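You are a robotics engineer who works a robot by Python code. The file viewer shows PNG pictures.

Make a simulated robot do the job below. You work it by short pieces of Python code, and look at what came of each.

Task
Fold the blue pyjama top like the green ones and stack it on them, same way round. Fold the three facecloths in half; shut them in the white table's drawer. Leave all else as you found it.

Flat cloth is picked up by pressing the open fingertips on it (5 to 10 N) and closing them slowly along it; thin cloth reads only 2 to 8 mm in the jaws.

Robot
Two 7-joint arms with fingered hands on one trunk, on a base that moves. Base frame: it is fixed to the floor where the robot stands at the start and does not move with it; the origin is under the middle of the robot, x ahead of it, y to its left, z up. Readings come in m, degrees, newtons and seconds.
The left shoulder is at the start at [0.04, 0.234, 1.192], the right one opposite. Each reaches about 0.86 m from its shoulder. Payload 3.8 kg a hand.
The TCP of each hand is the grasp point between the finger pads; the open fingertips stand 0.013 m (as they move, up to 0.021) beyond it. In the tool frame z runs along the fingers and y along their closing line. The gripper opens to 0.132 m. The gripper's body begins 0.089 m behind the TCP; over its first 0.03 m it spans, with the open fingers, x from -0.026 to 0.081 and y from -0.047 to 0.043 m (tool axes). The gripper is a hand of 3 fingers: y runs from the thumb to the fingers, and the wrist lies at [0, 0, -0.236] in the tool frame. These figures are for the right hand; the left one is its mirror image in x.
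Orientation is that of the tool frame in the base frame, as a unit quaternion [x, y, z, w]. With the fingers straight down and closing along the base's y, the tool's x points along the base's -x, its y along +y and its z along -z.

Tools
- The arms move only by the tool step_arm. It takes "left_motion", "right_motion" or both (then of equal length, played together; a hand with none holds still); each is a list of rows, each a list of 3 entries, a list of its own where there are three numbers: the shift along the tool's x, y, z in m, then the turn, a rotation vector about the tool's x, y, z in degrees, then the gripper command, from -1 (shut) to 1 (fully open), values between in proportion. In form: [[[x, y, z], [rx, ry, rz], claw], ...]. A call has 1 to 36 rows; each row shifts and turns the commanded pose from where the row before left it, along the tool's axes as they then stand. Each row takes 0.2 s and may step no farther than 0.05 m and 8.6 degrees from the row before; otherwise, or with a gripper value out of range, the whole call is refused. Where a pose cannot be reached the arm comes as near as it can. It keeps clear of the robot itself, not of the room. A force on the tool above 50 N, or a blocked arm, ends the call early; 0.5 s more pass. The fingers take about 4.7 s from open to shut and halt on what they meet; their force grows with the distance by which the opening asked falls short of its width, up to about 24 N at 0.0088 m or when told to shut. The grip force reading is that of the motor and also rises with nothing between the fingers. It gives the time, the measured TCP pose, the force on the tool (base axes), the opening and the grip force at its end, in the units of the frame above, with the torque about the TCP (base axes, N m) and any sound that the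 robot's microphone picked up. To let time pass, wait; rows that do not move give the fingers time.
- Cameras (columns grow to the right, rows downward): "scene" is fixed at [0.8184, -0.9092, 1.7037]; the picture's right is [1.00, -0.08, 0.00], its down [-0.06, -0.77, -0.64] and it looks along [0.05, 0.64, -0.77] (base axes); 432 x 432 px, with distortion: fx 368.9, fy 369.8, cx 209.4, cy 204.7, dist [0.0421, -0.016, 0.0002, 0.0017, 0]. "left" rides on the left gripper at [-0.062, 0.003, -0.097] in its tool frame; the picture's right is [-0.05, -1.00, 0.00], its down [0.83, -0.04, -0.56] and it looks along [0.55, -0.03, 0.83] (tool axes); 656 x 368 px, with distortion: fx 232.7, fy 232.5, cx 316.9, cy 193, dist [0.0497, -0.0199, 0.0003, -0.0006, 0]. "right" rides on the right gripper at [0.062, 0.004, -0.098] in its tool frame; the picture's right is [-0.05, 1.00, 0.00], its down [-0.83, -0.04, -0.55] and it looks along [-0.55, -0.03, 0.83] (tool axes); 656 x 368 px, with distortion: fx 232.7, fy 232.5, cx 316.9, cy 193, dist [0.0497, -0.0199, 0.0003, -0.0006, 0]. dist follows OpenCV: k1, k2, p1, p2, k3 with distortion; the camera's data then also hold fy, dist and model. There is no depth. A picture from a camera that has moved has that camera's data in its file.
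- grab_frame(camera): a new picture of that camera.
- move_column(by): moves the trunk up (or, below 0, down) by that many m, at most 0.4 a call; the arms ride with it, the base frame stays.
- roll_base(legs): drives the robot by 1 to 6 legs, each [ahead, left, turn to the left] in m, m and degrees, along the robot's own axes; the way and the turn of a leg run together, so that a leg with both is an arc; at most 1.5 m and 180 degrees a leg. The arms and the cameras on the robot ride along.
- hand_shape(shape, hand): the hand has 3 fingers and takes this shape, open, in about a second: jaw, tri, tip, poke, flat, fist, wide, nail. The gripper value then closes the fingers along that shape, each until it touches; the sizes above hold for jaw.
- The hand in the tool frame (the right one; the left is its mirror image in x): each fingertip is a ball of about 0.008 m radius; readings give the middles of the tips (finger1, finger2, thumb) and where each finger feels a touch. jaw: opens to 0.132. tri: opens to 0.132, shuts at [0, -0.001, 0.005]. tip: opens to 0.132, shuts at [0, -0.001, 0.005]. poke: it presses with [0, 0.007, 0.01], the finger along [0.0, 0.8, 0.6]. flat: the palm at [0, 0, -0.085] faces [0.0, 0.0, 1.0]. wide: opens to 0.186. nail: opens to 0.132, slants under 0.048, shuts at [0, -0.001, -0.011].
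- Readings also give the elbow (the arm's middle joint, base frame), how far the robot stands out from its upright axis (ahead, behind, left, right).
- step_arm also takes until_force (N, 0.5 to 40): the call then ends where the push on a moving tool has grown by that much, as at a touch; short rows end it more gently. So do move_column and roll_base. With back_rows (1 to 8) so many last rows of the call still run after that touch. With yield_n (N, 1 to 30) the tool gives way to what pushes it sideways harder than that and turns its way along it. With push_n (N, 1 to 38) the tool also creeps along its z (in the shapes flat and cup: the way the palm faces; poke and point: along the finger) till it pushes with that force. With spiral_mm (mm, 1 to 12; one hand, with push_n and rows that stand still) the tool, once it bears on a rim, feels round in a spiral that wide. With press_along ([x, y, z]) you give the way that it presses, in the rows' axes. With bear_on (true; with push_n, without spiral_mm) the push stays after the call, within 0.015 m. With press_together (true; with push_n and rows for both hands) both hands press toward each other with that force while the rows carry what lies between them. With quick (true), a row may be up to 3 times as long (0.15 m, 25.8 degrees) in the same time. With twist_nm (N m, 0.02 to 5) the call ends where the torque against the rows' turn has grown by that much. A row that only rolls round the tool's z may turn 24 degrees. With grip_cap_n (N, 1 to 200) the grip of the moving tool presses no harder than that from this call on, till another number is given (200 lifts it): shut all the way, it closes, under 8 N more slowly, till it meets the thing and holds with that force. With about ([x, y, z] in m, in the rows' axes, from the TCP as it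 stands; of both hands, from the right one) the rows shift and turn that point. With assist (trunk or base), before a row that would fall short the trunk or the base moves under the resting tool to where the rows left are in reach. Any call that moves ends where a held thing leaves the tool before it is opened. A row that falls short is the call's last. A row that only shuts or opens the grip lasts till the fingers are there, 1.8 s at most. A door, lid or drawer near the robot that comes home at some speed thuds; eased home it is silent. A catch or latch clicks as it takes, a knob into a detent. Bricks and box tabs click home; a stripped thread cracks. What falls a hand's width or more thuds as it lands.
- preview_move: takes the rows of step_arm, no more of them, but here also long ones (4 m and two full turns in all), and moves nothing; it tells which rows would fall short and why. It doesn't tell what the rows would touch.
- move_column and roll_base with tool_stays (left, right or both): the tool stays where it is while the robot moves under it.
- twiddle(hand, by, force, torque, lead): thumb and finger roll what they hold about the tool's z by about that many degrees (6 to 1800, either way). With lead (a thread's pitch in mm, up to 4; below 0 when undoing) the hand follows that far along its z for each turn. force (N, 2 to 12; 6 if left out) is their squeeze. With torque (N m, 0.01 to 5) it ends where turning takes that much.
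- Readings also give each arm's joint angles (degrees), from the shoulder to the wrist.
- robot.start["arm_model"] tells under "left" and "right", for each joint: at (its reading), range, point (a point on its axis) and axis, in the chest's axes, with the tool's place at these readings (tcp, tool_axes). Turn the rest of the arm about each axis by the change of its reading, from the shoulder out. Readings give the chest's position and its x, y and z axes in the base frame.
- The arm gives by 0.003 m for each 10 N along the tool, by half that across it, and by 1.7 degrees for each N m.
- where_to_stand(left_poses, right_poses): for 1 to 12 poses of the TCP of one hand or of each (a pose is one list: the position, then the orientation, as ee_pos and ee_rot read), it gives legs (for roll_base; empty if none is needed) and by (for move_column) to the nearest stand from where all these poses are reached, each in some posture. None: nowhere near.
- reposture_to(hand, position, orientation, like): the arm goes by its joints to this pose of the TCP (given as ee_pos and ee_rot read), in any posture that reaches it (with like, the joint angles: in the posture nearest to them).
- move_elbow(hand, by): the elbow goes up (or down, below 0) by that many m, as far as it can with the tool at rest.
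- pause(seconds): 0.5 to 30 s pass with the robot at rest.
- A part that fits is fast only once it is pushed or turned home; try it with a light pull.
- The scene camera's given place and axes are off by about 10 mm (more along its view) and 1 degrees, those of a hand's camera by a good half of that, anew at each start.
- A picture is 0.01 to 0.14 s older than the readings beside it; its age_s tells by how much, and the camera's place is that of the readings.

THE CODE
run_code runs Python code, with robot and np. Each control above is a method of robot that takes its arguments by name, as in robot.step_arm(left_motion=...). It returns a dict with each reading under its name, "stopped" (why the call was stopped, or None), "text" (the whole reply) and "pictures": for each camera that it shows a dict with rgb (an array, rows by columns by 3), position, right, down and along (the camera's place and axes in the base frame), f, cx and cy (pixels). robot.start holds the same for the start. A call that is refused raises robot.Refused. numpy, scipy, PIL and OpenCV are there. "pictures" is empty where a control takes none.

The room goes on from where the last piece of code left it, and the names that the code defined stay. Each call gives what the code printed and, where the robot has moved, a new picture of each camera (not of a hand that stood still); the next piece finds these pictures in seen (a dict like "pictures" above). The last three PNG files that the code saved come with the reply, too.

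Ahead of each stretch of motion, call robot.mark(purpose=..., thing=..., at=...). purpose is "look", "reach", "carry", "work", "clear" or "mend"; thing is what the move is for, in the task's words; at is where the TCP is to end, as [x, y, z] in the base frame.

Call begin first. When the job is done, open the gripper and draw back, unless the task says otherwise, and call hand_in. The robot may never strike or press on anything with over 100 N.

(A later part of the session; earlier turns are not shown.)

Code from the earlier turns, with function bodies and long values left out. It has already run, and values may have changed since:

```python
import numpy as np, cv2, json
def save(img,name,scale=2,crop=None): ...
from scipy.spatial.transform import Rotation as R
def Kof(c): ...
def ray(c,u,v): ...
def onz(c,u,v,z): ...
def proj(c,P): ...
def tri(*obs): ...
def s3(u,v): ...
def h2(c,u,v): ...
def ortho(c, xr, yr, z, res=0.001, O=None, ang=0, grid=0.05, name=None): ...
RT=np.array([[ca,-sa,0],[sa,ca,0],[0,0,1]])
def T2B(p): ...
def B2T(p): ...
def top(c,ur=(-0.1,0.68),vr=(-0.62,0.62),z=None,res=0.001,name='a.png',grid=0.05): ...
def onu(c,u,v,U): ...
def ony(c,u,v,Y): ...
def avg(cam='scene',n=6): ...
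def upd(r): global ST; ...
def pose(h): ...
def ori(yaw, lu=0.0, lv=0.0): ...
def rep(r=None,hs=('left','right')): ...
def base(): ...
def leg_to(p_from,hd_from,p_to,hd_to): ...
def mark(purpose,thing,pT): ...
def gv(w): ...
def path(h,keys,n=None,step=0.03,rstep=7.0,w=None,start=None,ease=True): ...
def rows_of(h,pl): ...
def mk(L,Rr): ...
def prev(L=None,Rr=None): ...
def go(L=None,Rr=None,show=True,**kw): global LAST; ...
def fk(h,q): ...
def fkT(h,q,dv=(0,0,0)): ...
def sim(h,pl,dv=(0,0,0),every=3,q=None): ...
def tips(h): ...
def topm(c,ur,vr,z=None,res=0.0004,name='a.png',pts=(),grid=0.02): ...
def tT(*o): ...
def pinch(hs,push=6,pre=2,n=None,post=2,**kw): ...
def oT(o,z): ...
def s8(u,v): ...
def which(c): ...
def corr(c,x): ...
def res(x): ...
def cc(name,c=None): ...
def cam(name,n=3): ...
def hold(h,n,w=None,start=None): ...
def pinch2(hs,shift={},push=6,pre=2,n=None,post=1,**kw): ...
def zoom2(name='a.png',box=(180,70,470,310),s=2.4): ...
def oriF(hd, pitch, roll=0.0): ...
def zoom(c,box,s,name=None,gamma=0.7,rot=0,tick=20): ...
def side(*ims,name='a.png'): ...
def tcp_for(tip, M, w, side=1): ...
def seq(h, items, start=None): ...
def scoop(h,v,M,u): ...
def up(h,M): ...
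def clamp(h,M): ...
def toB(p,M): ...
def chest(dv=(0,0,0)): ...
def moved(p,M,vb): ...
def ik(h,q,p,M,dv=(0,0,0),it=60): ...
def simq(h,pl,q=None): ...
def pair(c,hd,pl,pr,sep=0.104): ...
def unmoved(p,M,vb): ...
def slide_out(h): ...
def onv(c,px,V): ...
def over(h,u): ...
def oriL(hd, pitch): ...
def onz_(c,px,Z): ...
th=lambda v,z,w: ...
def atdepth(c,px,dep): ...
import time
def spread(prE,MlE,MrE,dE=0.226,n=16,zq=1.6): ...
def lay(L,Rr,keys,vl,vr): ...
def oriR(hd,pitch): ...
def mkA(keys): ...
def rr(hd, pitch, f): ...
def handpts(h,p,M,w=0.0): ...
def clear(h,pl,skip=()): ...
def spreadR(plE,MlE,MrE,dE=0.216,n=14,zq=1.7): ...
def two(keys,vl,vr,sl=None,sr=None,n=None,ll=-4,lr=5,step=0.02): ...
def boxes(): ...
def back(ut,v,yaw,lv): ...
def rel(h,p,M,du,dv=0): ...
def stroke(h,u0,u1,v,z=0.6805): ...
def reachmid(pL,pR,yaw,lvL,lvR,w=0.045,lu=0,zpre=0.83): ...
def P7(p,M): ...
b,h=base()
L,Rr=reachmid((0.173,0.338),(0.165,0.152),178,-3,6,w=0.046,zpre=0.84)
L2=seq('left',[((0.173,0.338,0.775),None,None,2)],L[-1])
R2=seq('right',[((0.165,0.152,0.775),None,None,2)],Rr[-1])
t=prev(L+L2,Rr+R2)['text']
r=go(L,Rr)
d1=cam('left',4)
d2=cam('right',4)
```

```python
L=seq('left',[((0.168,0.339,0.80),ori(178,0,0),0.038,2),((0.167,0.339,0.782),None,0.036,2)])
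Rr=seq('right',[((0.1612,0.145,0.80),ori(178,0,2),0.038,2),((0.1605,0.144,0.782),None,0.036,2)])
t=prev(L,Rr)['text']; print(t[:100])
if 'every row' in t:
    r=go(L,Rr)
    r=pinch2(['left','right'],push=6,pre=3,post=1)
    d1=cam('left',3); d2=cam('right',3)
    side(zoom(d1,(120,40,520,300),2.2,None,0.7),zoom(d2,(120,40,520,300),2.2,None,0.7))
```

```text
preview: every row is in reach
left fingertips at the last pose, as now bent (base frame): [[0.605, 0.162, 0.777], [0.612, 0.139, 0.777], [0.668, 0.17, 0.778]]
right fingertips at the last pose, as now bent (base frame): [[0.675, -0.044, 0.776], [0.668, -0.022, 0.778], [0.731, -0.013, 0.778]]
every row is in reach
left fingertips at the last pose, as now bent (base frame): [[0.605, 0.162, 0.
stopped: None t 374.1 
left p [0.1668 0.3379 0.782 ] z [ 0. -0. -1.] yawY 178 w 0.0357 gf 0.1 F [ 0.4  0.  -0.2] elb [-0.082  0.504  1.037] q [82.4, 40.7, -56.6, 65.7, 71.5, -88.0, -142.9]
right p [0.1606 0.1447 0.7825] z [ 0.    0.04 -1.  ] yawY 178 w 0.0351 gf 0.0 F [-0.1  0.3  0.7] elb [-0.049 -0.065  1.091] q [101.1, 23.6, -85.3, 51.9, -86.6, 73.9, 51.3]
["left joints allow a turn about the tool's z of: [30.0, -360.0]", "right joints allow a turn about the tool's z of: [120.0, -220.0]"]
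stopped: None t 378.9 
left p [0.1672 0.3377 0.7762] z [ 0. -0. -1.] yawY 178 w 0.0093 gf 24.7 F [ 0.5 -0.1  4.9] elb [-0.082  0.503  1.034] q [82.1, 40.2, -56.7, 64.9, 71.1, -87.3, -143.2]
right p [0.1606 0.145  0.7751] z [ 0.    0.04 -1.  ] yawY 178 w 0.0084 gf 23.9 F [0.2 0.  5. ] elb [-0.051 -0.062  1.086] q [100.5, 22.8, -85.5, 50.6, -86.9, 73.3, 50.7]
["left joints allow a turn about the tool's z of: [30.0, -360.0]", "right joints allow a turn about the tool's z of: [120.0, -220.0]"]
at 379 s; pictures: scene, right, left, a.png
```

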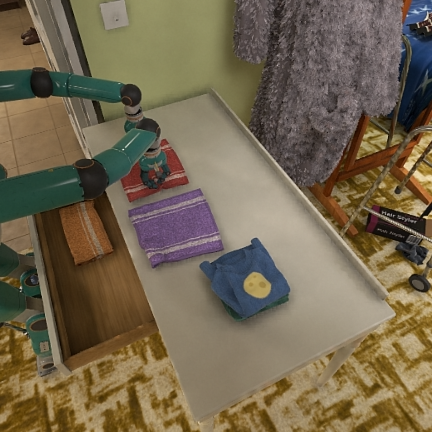

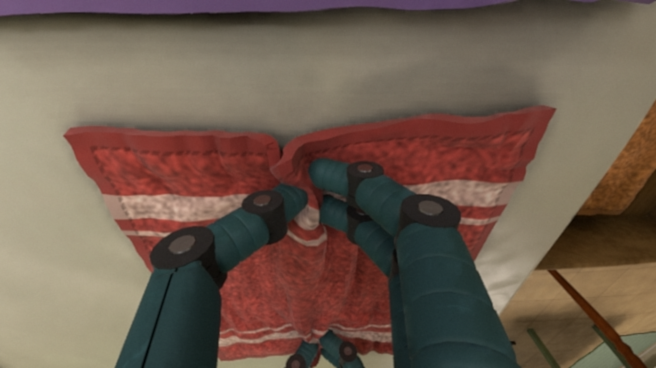

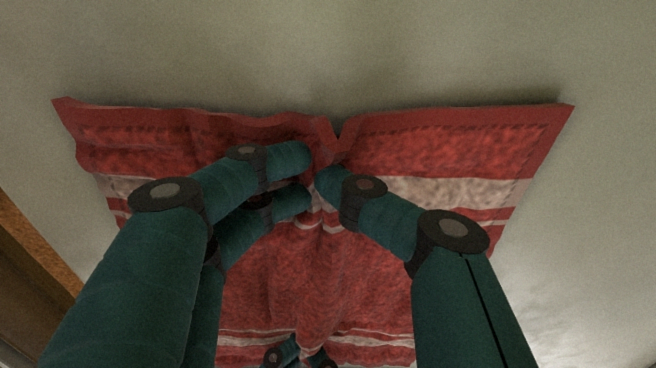

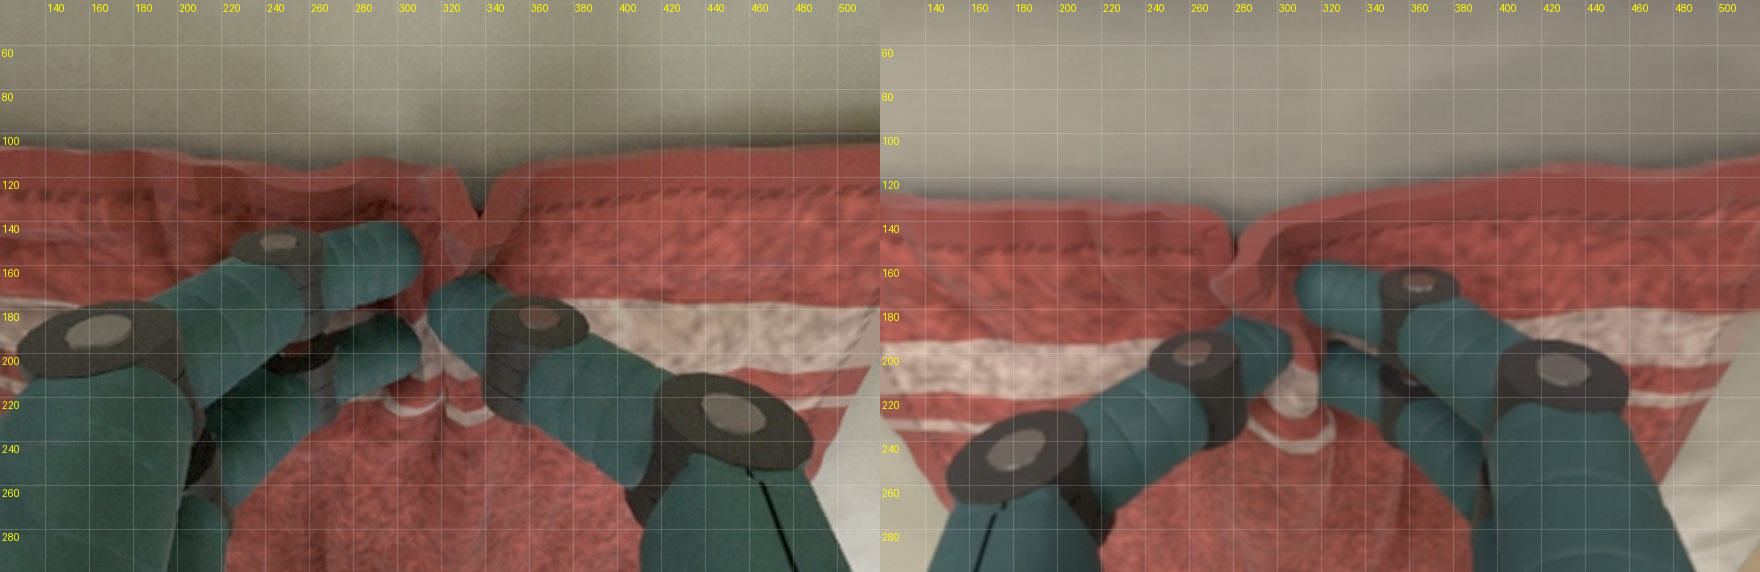

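```python
pl,Ml=pose('left'); pr,Mr=pose('right')
L=path('left',[(pl+[0,0.001,0.05],Ml),(pl+[-0.003,0.002,0.115],Ml),((0.12,0.325,0.928),ori(179,3,-1)),((0.0,0.268,0.932),ori(180,5,-2))],n=17)
Rr=path('right',[(pr+[0,-0.001,0.05],Mr),(pr+[-0.003,-0.002,0.116],Mr),((0.116,0.128,0.928),ori(179,3,3)),((0.0,0.071,0.932),ori(180,5,3))],n=17)
print([round(float(np.linalg.norm(a[0]-b[0])),4) for a,b in zip(L,Rr)])
t=prev(L,Rr)['text']; print(t[:100])
if 'every row' in t:
    mark('carry','red facecloth',(0.0,0.17,0.932))
    r=go(L,Rr)
    d1=cam('left',2); d2=cam('right',2)
    side(zoom(d1,(180,20,480,300),2.6,None,0.7),zoom(d2,(180,20,480,300),2.6,None,0.7))
```

```text
[0.1932, 0.1939, 0.1946, 0.1953, 0.1959, 0.1965, 0.1967, 0.1965, 0.1964, 0.1965, 0.1966, 0.1967, 0.1968, 0.1968, 0.1969, 0.197, 0.197]
preview: every row is in reach
left fingertips at the last pose, as now bent (base frame): [[0.492, 0.044, 0.924], [0.502, 0.022, 0.925], [0.513, 0.039, 0.927]]
right fingertips at the last pose, as now bent (base frame): [[0.574, -0.162, 0.926], [0.565, -0.14, 0.927], [0.586, -0.145, 0.929]]
every row is in reach
left fingertips at the last pose, as now bent (base frame): [[0.492, 0.044, 0.
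stopped: None t 382.8 
left p [-0.0016  0.2688  0.9287] z [ 0.09 -0.03 -1.  ] yawY 180 w 0.009 gf 24.2 F [ 0.2 -2.5 -0.3] elb [-0.094  0.56   1.102] q [88.4, 54.5, -53.5, 118.2, 84.1, -99.4, -99.9]
right p [-0.0003  0.071   0.9306] z [ 0.09  0.05 -0.99] yawY 180 w 0.0081 gf 23.9 F [-0.5  2.6  0.3] elb [-0.091 -0.23   1.199] q [110.3, 58.3, -80.4, 116.8, -86.4, 79.3, 82.6]
["left joints allow a turn about the tool's z of: [70.0, -270.0]", "right joints allow a turn about the tool's z of: [90.0, -250.0]"]
at 383 s; pictures: scene, right, left, a.png
```

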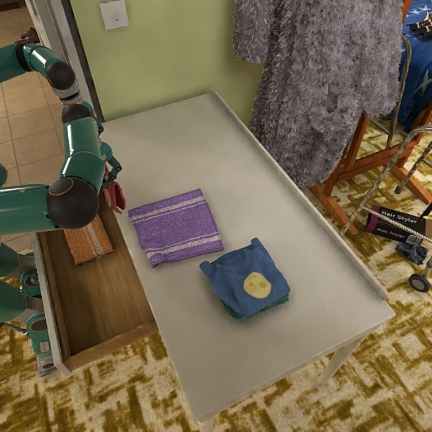

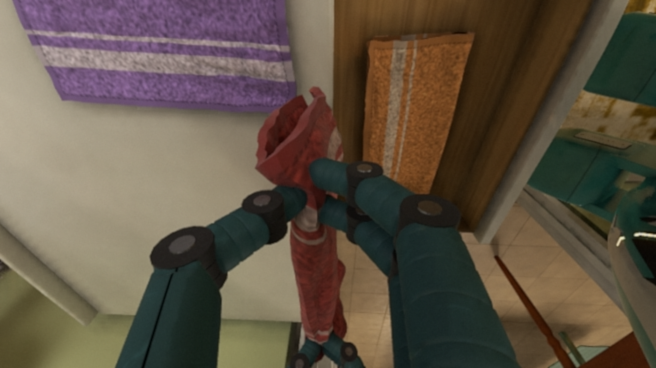

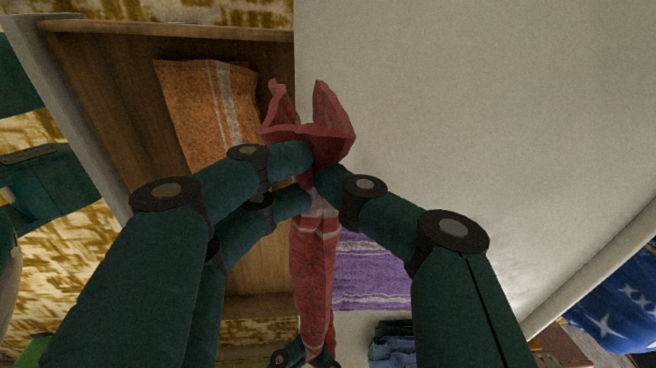

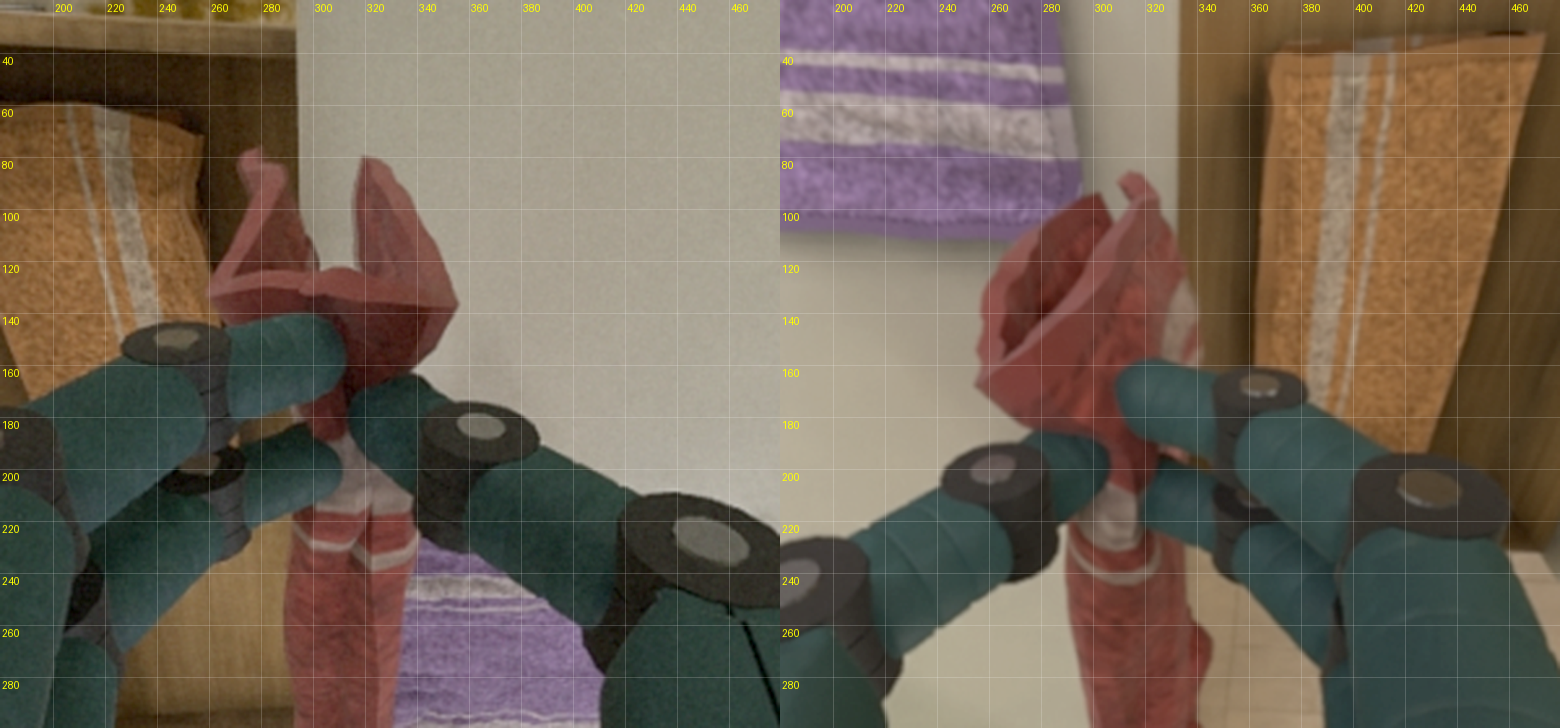

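```python
b,h=base()
mark('carry','red facecloth',(-0.02,-0.06,0.93))
r=upd(robot.roll_base(legs=[leg_to(b,h,(-0.458,-0.078),0.0)])); rep(r,['left','right']); print(base())
time.sleep(1.0)
d1=cam('left',3); d2=cam('right',3); cs=cam('scene',4)
zoom(cs,(20,170,200,380),5,'a.png',0.7)
```

```text
stopped: None t 386.2 
left p [-0.0193  0.0329  0.9284] z [ 0.09 -0.04 -1.  ] yawY 179 w 0.009 gf 24.3 F [ 0.3 -2.1  0. ] elb [-0.112  0.325  1.101] q [88.5, 54.4, -53.4, 117.9, 84.2, -99.4, -100.1]
right p [-0.0193 -0.1653  0.9298] z [ 0.08  0.05 -1.  ] yawY 180 w 0.0081 gf 24.7 F [-0.2  2.6 -0.1] elb [-0.112 -0.465  1.198] q [110.3, 58.2, -80.4, 116.5, -86.3, 79.3, 82.4]
(array([-0.4564, -0.0763]), -0.3000000000000007)
at 388 s; pictures: scene, right, left, a.png
```

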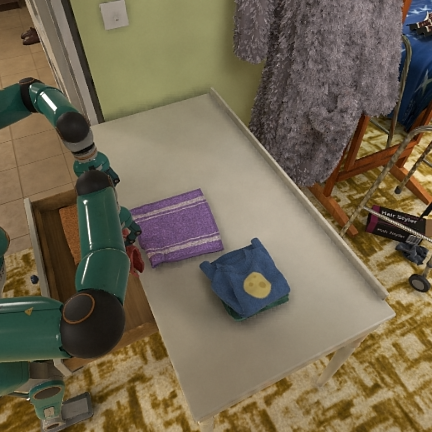

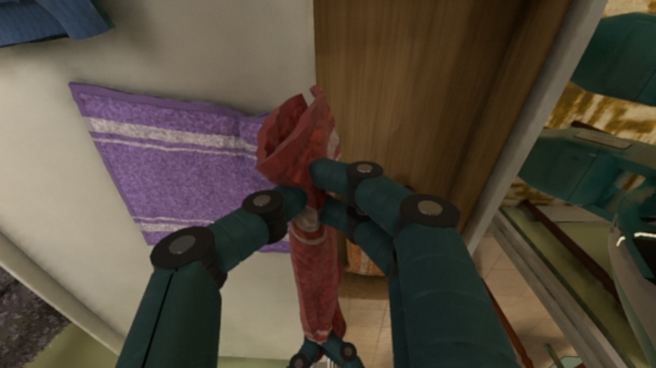

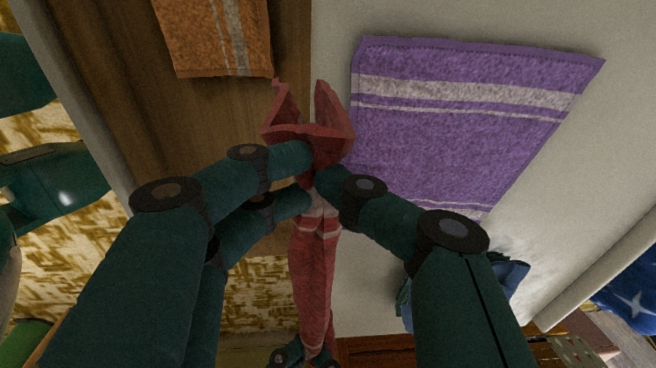

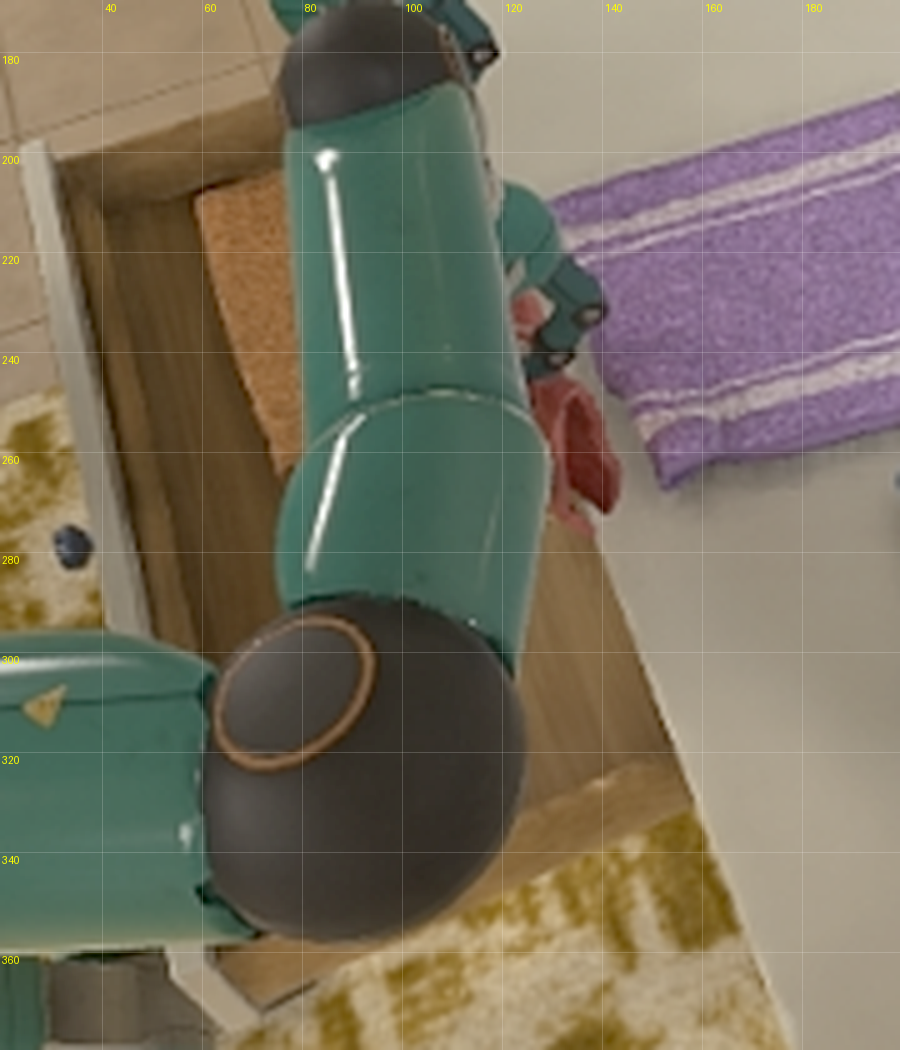

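```python
print('orange right edge',oT((d1,178,77),0.66),oT((d1,272,77),0.66),'right wall top',oT((d1,260,275),0.712),'front inner floor',oT((d1,130,100),0.652))
print('table edge',oT((d1,311,30),0.76),oT((d2,314,40),0.76))
VL,VR=-0.030,-0.2245
keys=[(-0.05,0.875,5),(-0.042,0.82,8),(-0.036,0.786,10),(-0.07,0.765,12),(-0.11,0.738,14),(-0.145,0.705,15),(-0.168,0.680,15)]
def two2(keys,vl,vr,n,v0=None):
    kl=[((u,vl+(0.012 if i==0 else 0),z),ori(180,a,-1)) for i,(u,z,a) in enumerate(keys)]; kr=[((u,vr+(0.012 if i==0 else 0),z),ori(180,a,1)) for i,(u,z,a) in enumerate(keys)]
    A=path('left',kl[:3],n=8); B=path('right',kr[:3],n=8)
    return A+path('left',kl[3:],n=n,start=A[-1]),B+path('right',kr[3:],n=n,start=B[-1])
L,Rr=two2(keys,VL,VR,11)
t=prev(L,Rr)['text']; print(t[:200]); print(clear('left',L),clear('right',Rr))
print([round(float(np.linalg.norm(a[0]-b[0])),4) for a,b in zip(L,Rr)])
```

```text
orange right edge [-0.1813  0.0261  0.66  ] [-0.0586  0.0296  0.66  ] right wall top [-0.1099 -0.3444  0.712 ] front inner floor [-0.2572 -0.0068  0.652 ]
table edge [-0.0123  0.0862  0.76  ] [-0.0118 -0.2176  0.76  ]
preview: every row is in reach
left fingertips at the last pose, as now bent (base frame): [[0.442, -0.295, 0.675], [0.452, -0.317, 0.675], [0.462, -0.3, 0.68]]
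right fingertips at the last pose, as now bent (base frame): [[0.522, -0.497, 0.675], [0.513, -0.475, 0.675], [0.532, -0.481, 0.68]]
every row is in reach
left fingertips at the last pose, as now bent (base frame): [[0.442, -0.295, 0.675], [0.452, -0.317, 0.675], [0.462, -0.3, 0.68]]
right fingertips at the last pose, as now bent (
{'front': (0.015, 18, 6), 'top': (0.016, 7, 2), 'lside': (0.259, 18, 12), 'rside': (0.211, 18, 9), 'floor': (0.013, 18, 1)} {'front': (0.015, 18, 7), 'top': (0.016, 7, 2), 'lside': (0.493, 18, 9), 'rside': (0.025, 18, 6), 'floor': (0.013, 18, 0)}
[0.1974, 0.1963, 0.1952, 0.1947, 0.1946, 0.1945, 0.1945, 0.1945, 0.1945, 0.1945, 0.1945, 0.1945, 0.1945, 0.1945, 0.1945, 0.1945, 0.1945, 0.1945, 0.1945]
at 388 s; pictures: scene
```

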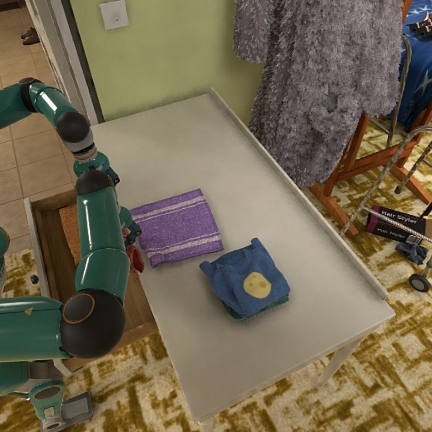

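```python
mark('carry','red facecloth',(-0.168,-0.127,0.68))
r=go(L,Rr)
time.sleep(0.5)
d1=cam('left',4); d2=cam('right',4)
side(zoom(d1,(220,60,640,260),2.2,None,0.55),zoom(d2,(20,60,440,260),2.2,None,0.55))
```

```text
stopped: None t 391.8 
left p [-0.1691 -0.0311  0.6802] z [ 0.25 -0.02 -0.97] yawY -180 w 0.0084 gf 24.1 F [-0.1  0.1  0.1] elb [-0.156  0.262  0.933] q [65.6, 34.1, -87.1, 126.3, 30.3, -93.0, -71.9]
right p [-0.1688 -0.2242  0.68  ] z [ 0.25  0.02 -0.97] yawY 180 w 0.0078 gf 24.1 F [-0.4  0.   0.3] elb [-0.153 -0.498  1.015] q [74.6, 52.9, -102.3, 135.5, -152.5, 77.9, 113.2]
["left joints allow a turn about the tool's z of: [190.0, -220.0]", "right joints allow a turn about the tool's z of: [100.0, -330.0]"]
at 392 s; pictures: scene, right, left, a.png
```

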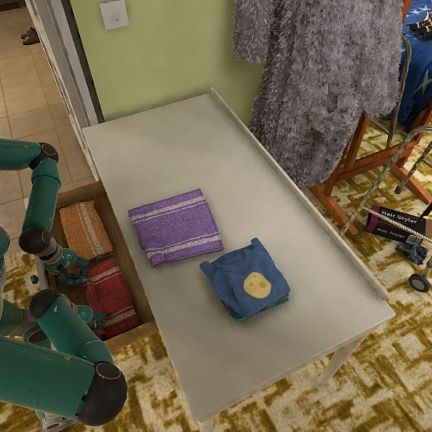

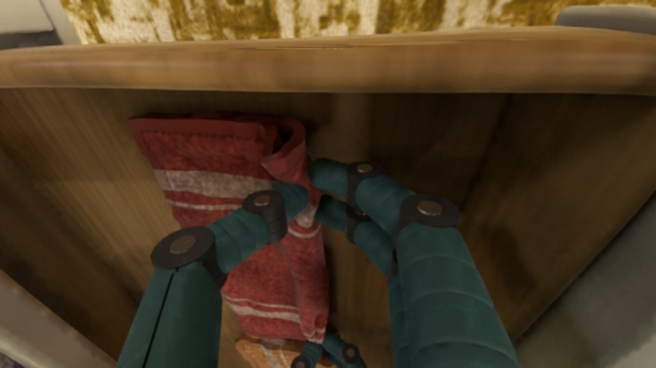

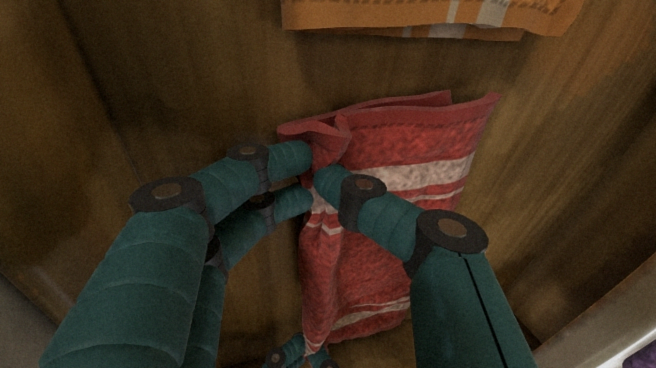

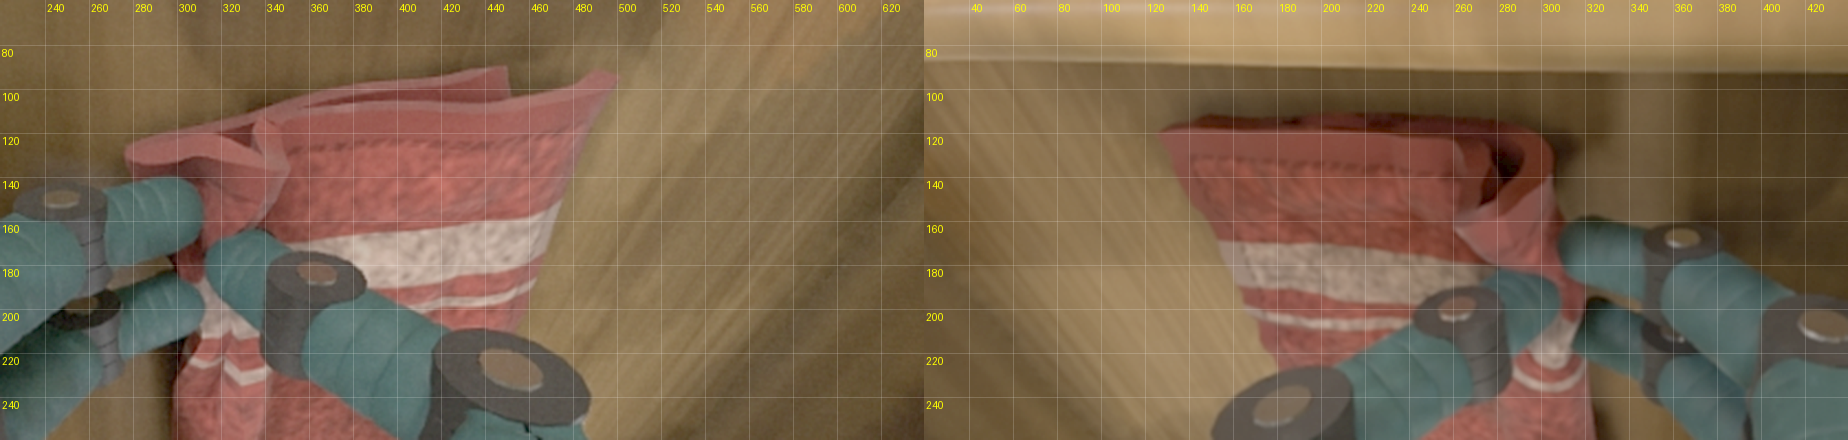

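```python
pl,Ml=pose('left'); pr,Mr=pose('right')
mark('clear','red facecloth',(-0.15,-0.127,0.80))
def rel2(h,p,M,dv):
    return seq(h,[(p+[-0.004,dv,-0.001],ori(180,12,0),0.018,3),(p+[-0.010,dv,0.002],ori(180,7,0),0.03,3),(p+[-0.016,dv,0.014],ori(180,2,0),0.03,2),(p+[-0.018,dv,0.04],ori(180,0,0),0.032,2),(p+[-0.008,dv,0.075],ori(180,2,0),0.036,1),(p+[0.03,dv,0.125],ori(180,5,0),0.04,3)])
L=rel2('left',pl,Ml,0.001); Rr=rel2('right',pr,Mr,-0.001)
t=prev(L,Rr)['text']; print(t[:200]); print(clear('left',L),clear('right',Rr))
if 'every row' in t:
    r=go(L,Rr)
    time.sleep(0.6)
    d1=cam('left',4); d2=cam('right',4)
    side(top(d1,(-0.26,0.0),(-0.31,0.05),z=0.661,res=0.0006),top(d2,(-0.26,0.0),(-0.31,0.05),z=0.661,res=0.0006))
```

```text
preview: every row is in reach
left fingertips at the last pose, as now bent (base frame): [[0.47, -0.284, 0.801], [0.479, -0.306, 0.801], [0.49, -0.289, 0.804]]
right fingertips at the last pose, as now bent (base frame): [[0.549, -0.488, 0.801], [0.541, -0.466, 0.801], [0.56, -0.472, 0.804]]
every row is in reach
left fingertips at the last pose, as now bent (base frame): [[0.47, -0.284, 0.801], [0.479, -0.306, 0.801], [0.49, -0.289, 0.804]]
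right fingertips at the last pose, as now bent 
{'front': (0.002, 5, 6), 'top': (0.095, 13, 5), 'lside': (0.26, 0, 12), 'rside': (0.209, 2, 9), 'floor': (0.011, 2, 0)} {'front': (0.002, 6, 6), 'top': (0.095, 13, 5), 'lside': (0.492, 2, 9), 'rside': (0.025, 2, 6), 'floor': (0.011, 2, 0)}
stopped: None t 395.2 
left p [-0.139  -0.0302  0.8058] z [ 0.09  0.   -1.  ] yawY 180 w 0.0394 gf 0.1 F [ 0.6  0.1 -0.2] elb [-0.109  0.262  1.006] q [78.6, 38.5, -68.9, 130.7, 63.5, -100.1, -75.8]
right p [-0.1389 -0.226   0.8055] z [ 0.09  0.   -1.  ] yawY 180 w 0.0394 gf 0.1 F [-0.2  0.2  0.5] elb [-0.136 -0.512  1.126] q [93.9, 63.3, -90.4, 141.1, -113.9, 75.9, 102.2]
["left joints allow a turn about the tool's z of: [110.0, -250.0]", "right joints allow a turn about the tool's z of: [90.0, -300.0]"]
at 395 s; pictures: scene, right, left, a.png
```

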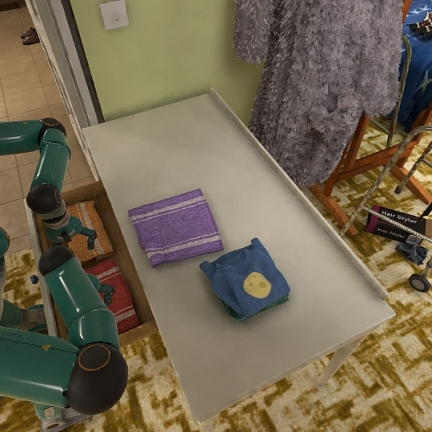

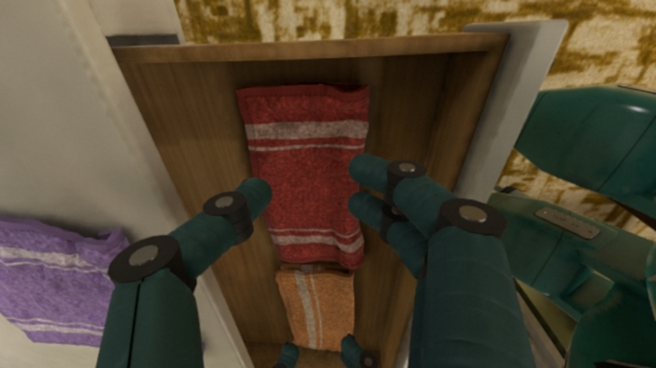

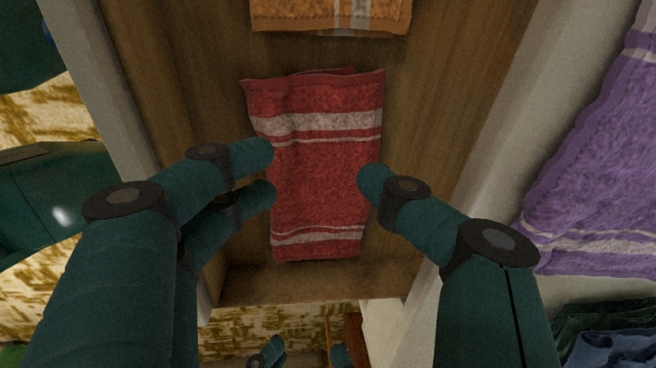

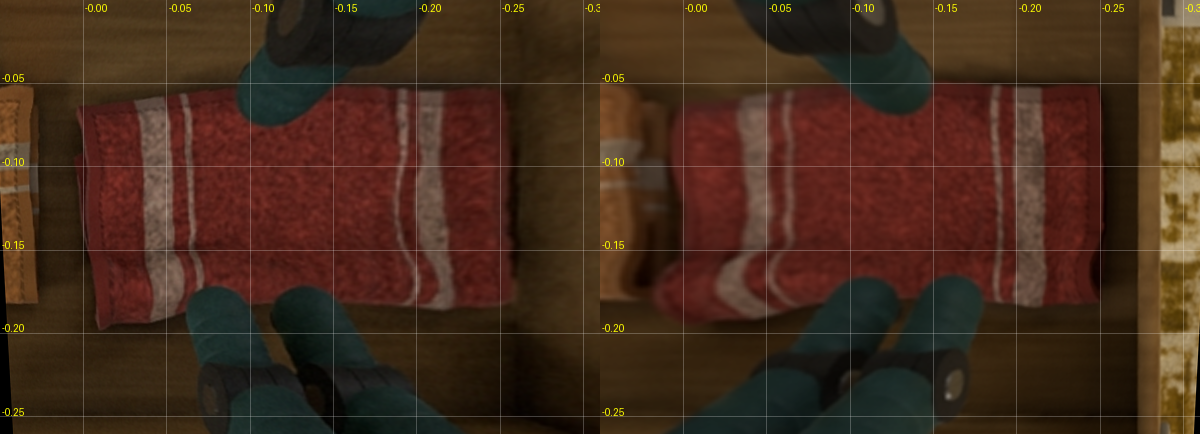

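```python
d1=cam('left',8); d2=cam('right',8)
side(zoom(d1,(230,55,400,120),5,None,0.45,tick=10),zoom(d2,(225,70,385,135),5,None,0.45,tick=10))
side(zoom(d1,(260,225,380,275),6,None,0.45,tick=10),zoom(d2,(260,225,380,275),6,None,0.45,tick=10),name='b.png')
print(oT((d1,355,69),0.657),oT((d1,386,70),0.662),oT((d1,240,80),0.665),oT((d2,238,90),0.662),oT((d2,369,87),0.662))
```

```text
[-0.0915  0.0027  0.657 ] [-0.0635  0.0031  0.662 ] [-0.1958 -0.0084  0.665 ] [-0.0542 -0.2482  0.662 ] [-0.1813 -0.2476  0.662 ]
at 395 s; pictures: a.png, b.png
```

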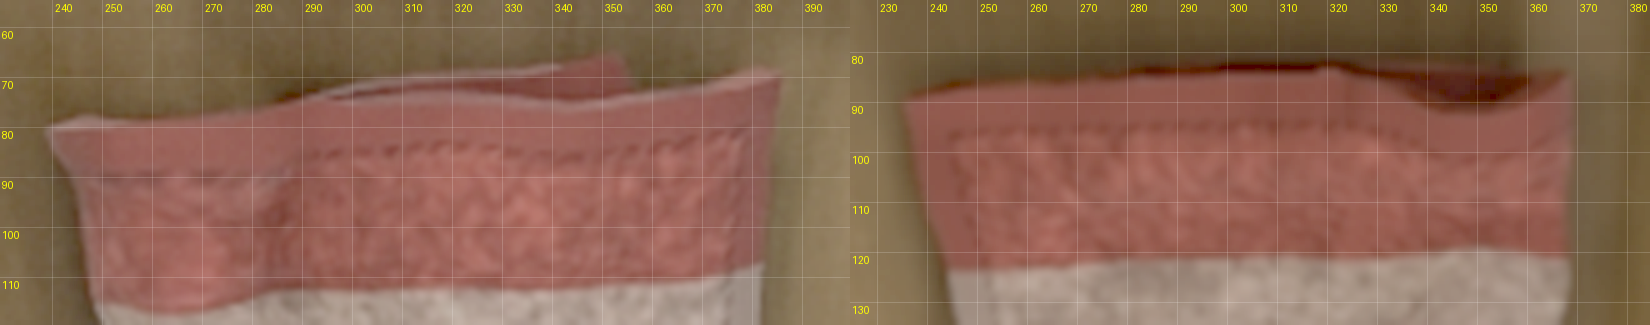

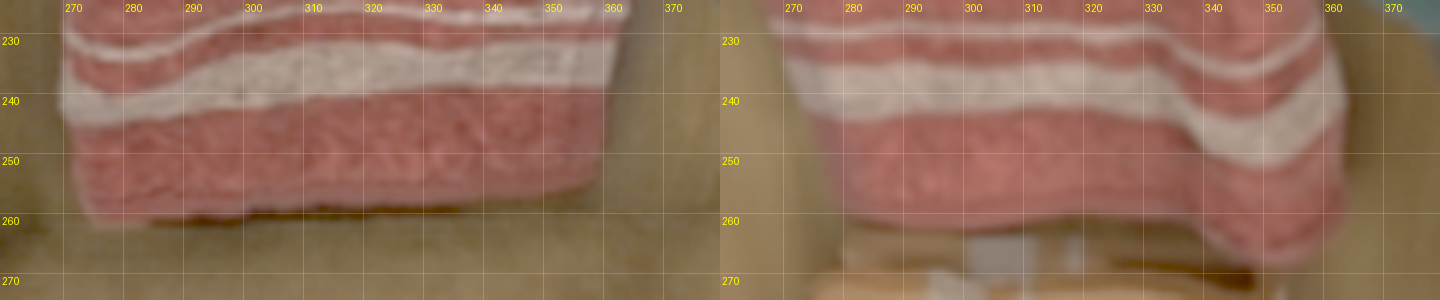

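```python
Ms=ori(180,0,0)
def roll_(h,u0,u1,v,z=0.677):
    p,M=pose(h)
    A=seq(h,[((0.5*(p[0]+u0),v,0.765),ori(180,2,0),0.022,3),((u0,v,0.71),Ms,0.004,3),((u0,v,z+0.004),Ms,0.0,3),((u0-0.001,v,z),Ms,0.0,1),((u1,v,z),ori(180,-3,0),0.0,5),((u1,v,z+0.001),None,0.0,1),((u1+0.001,v,0.70),None,0.0,2),((u1+0.008,v,0.75),Ms,0.008,2),((-0.125,v,0.805),ori(180,5,0),0.028,3)])
    return A
L=roll_('left',-0.158,-0.183,-0.036); Rr=roll_('right',-0.153,-0.161,-0.218)
t=prev(L,Rr)['text']; print(t[:100]); print(len(L),clear('left',L),clear('right',Rr))
if 'every row' in t:
    mark('mend','red facecloth',(-0.172,-0.127,0.677))
    r=go(L,Rr)
    time.sleep(0.6)
    d1=cam('left',6); d2=cam('right',6)
    side(top(d1,(-0.26,0.0),(-0.31,0.05),z=0.661,res=0.0006),top(d2,(-0.26,0.0),(-0.31,0.05),z=0.661,res=0.0006),name='b.png')
    side(zoom(d1,(210,45,400,120),4.5,None,0.45,tick=10),zoom(d2,(225,70,405,145),4.5,None,0.45,tick=10),name='c.png')
```

```text
preview: every row is in reach
left fingertips at the last pose, as now bent (base frame): [[0.467, -0.291, 0.797], [0.476, -0.313, 0.797], [0.524, -0.282, 0.803]]
right fingertips at the last pose, as now bent (base frame): [[0.54, -0.483, 0.797], [0.532, -0.461, 0.796], [0.589, -0.452, 0.803]]
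every row is in reach
left fingertips at the last pose, as now bent (base frame): [[0.467, -0.291, 0
23 {'front': (0.015, 15, 6), 'top': (0.082, 4, 8), 'lside': (0.267, 15, 12), 'rside': (0.203, 9, 9), 'floor': (0.012, 14, 2)} {'front': (0.037, 15, 6), 'top': (0.078, 4, 8), 'lside': (0.485, 15, 9), 'rside': (0.034, 10, 6), 'floor': (0.012, 14, 2)}
stopped: None t 400.2 
left p [-0.1249 -0.0352  0.8041] z [ 0.09  0.   -1.  ] yawY 180 w 0.0281 gf 0.1 F [0.7 0.1 0.2] elb [-0.109  0.26   1.008] q [78.6, 38.0, -68.4, 127.6, 63.3, -99.2, -78.4]
right p [-0.1253 -0.2178  0.8046] z [ 0.09 -0.   -1.  ] yawY 180 w 0.0264 gf 0.0 F [-0.2 -0.   0.5] elb [-0.13  -0.503  1.124] q [93.8, 61.3, -89.3, 137.5, -112.1, 76.3, 100.2]
["left joints allow a turn about the tool's z of: [100.0, -260.0]", "right joints allow a turn about the tool's z of: [90.0, -300.0]"]
at 400 s; pictures: scene, right, left, a.png, b.png, c.png
```

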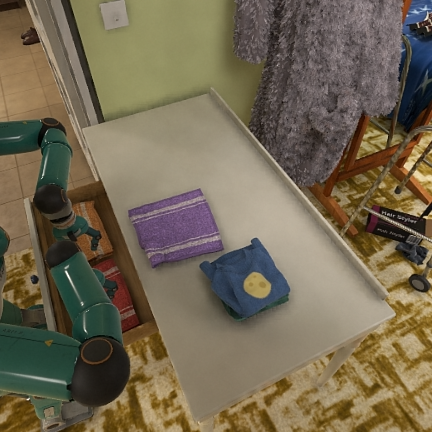

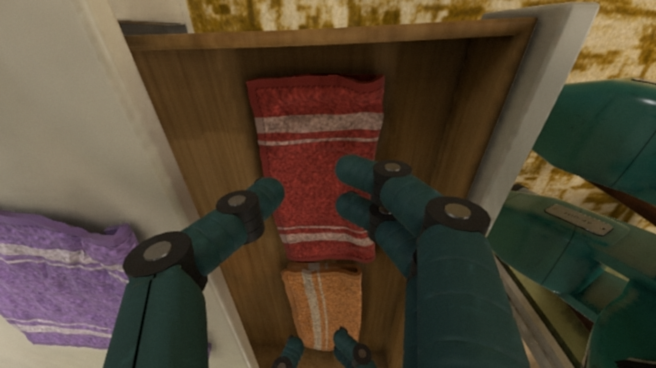

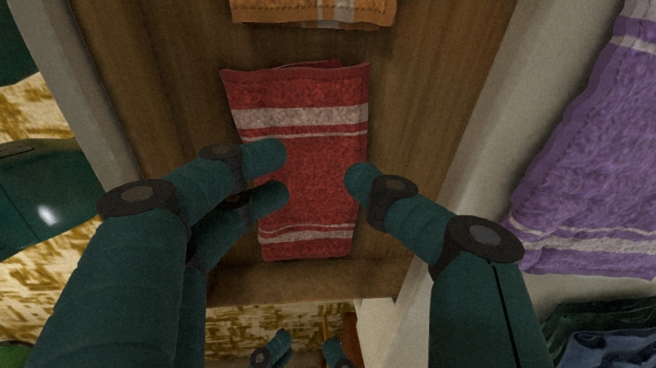

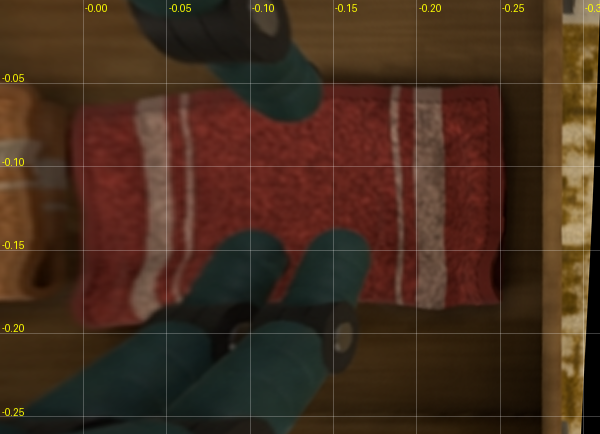

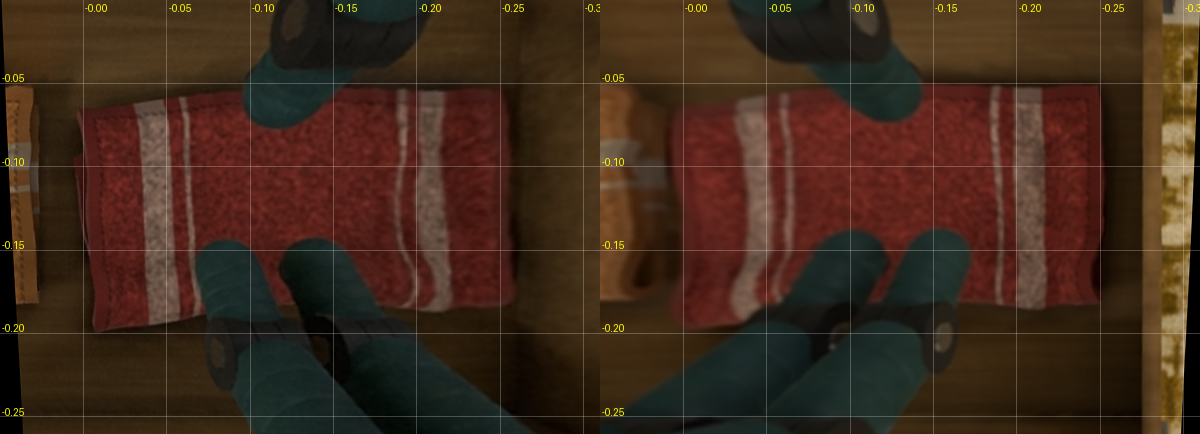

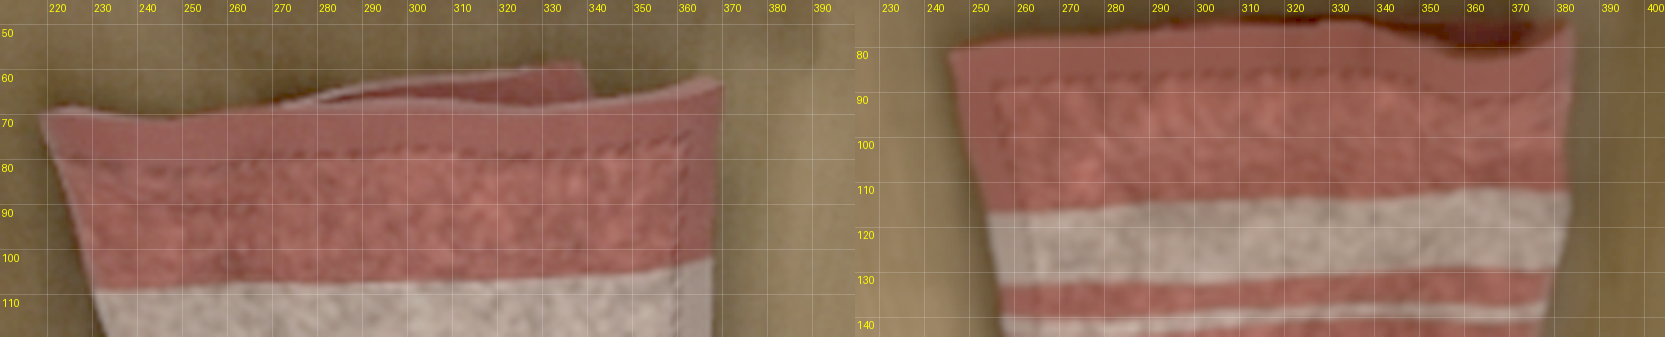

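```python
Mc=ori(-90,0,0)
p,M=pose('left')
L=path('left',[((-0.095,-0.033,0.765),ori(-125,2,0)),((-0.075,-0.031,0.705),Mc)],w=0.03,n=13)
L2=seq('left',[((-0.073,-0.031,0.672),Mc,None,3)],L[-1])
L3=seq('left',[((-0.135,-0.043,0.745),ori(-90,-10,0),0.0,5),((-0.104,-0.043,0.679),Mc,0.0,5)],L2[-1])
t=prev(L+L2+L3,None)['text']; print(t[:100]); print(clear('left',L+L2+L3))
if 'every row' in t:
    mark('mend','red facecloth',(-0.073,-0.031,0.672))
    r=go(L,None)
    time.sleep(0.4)
    d1=cam('left',6)
    topm(d1,(-0.22,0.0),(-0.14,0.06),0.66,0.0003,'a.png',[np.array([-0.073,-0.008,0.66]),np.array([-0.061,-0.054,0.66]),np.array([-0.085,-0.054,0.66])])
    zoom(d1,(180,20,460,240),4,'b.png',0.5)
```

```text
preview: every row is in reach
left fingertips at the last pose, as now bent (base frame): [[0.516, -0.317, 0.674], [0.538, -0.308, 0.674], [0.511, -0.271, 0.675]]
every row is in reach
left fingertips at the last pose, as now bent (base frame): [[0.516, -0.317, 0
{'front': (0.078, 25, 12), 'top': (0.015, 15, 9), 'lside': (0.274, 15, 8), 'rside': (0.175, 25, 6), 'floor': (0.007, 15, 0)}
stopped: None t 403.4 
left p [-0.0753 -0.0315  0.7046] z [ 0. -0. -1.] yawY -90 w 0.0302 gf 0.2 F [ 0.7 -0.4 -0.3] elb [-0.154  0.257  0.932] q [64.1, 32.7, -61.8, 107.0, 53.0, -95.2, -10.3]
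["left joints allow a turn about the tool's z of: [180.0, -200.0]"]
at 403 s; pictures: scene, left, a.png, b.png
```

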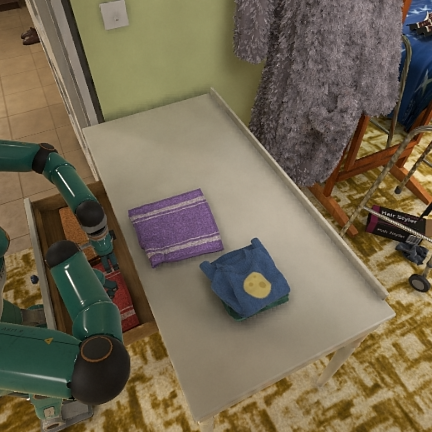

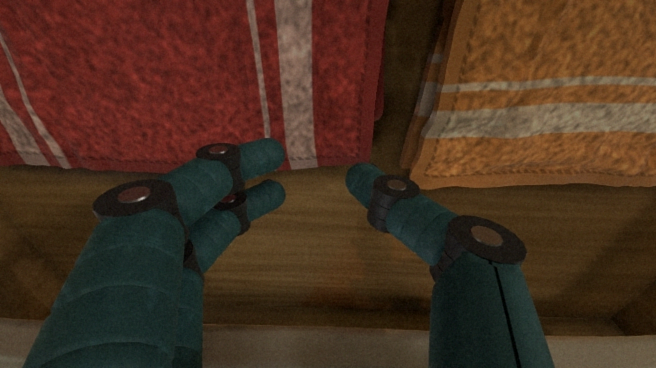

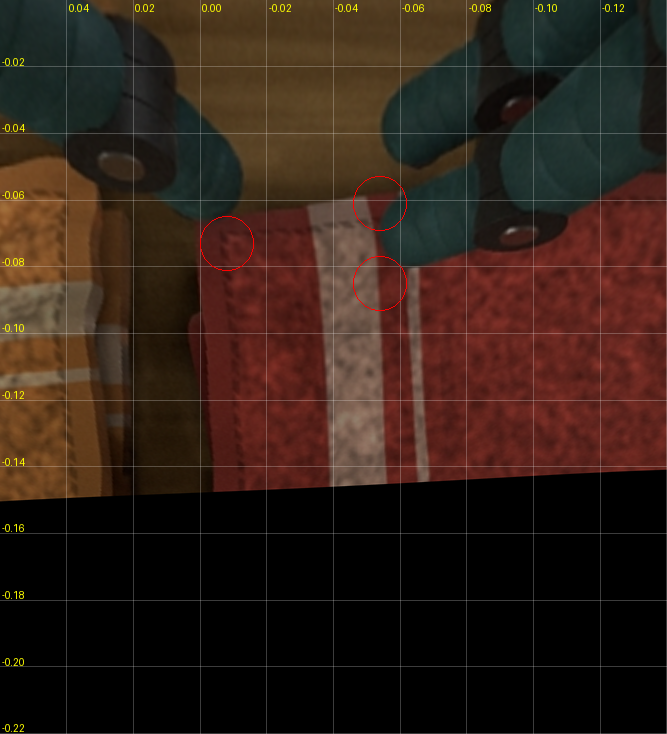

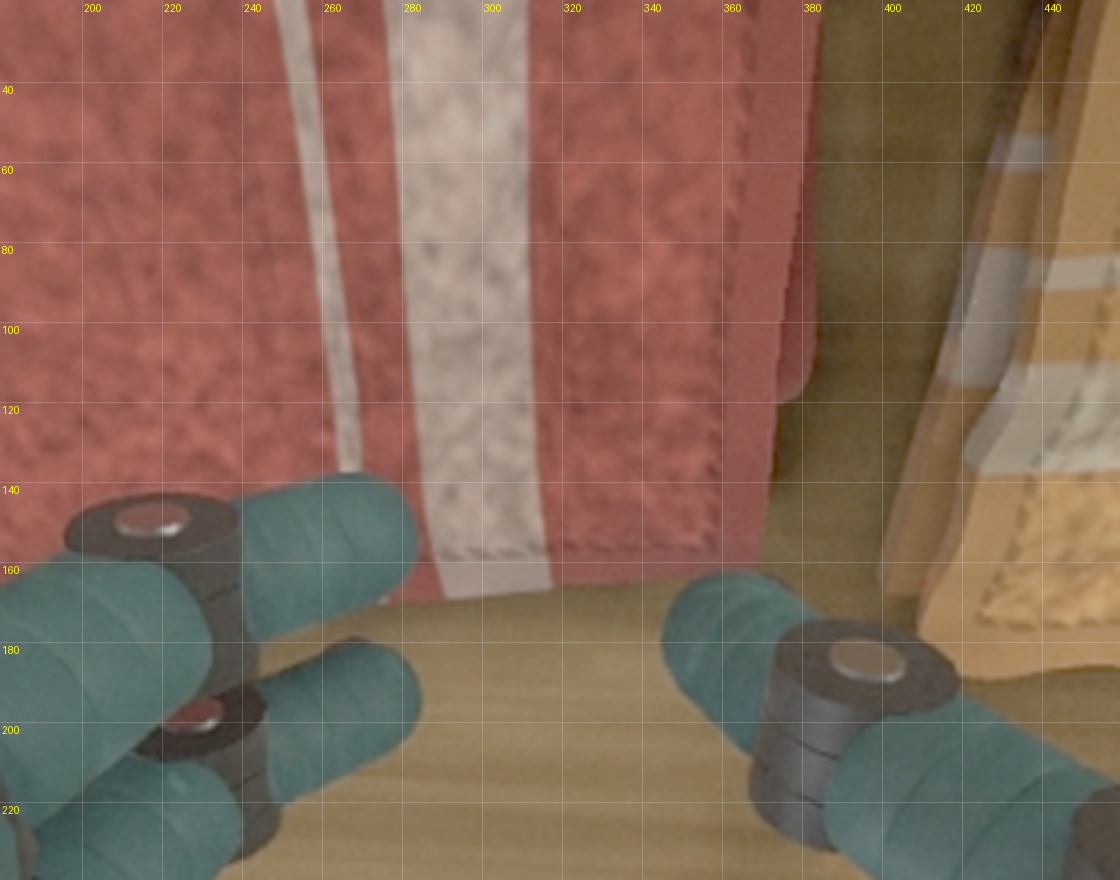

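```python
Mc=ori(-90,-1,-3)
L=seq('left',[((-0.076,-0.032,0.685),Mc,None,2),((-0.076,-0.032,0.674),Mc,None,2)])
r=go(L,None)
r=pinch2(['left'],shift={'left':(0,-0.010,0)},push=5,pre=3,post=1)
d1=cam('left',4); zoom(d1,(180,20,460,240),4,'b.png',0.5)
```

```text
stopped: None t 404.6 
left p [-0.0761 -0.0322  0.6742] z [-0.02 -0.06 -1.  ] yawY -90 w 0.0302 gf 0.1 F [ 0.6 -0.3 -0.1] elb [-0.167  0.265  0.92 ] q [60.8, 33.1, -62.1, 104.1, 51.8, -88.9, -13.9]
["left joints allow a turn about the tool's z of: [170.0, -240.0]"]
stopped: None t 406.9 
left p [-0.0761 -0.0418  0.6683] z [-0.02 -0.06 -1.  ] yawY -90 w 0.0119 gf 23.6 F [0.8 1.7 5.8] elb [-0.166  0.255  0.916] q [61.0, 31.4, -62.7, 102.2, 51.0, -88.5, -13.8]
["left joints allow a turn about the tool's z of: [180.0, -230.0]"]
at 407 s; pictures: scene, left, b.png
```

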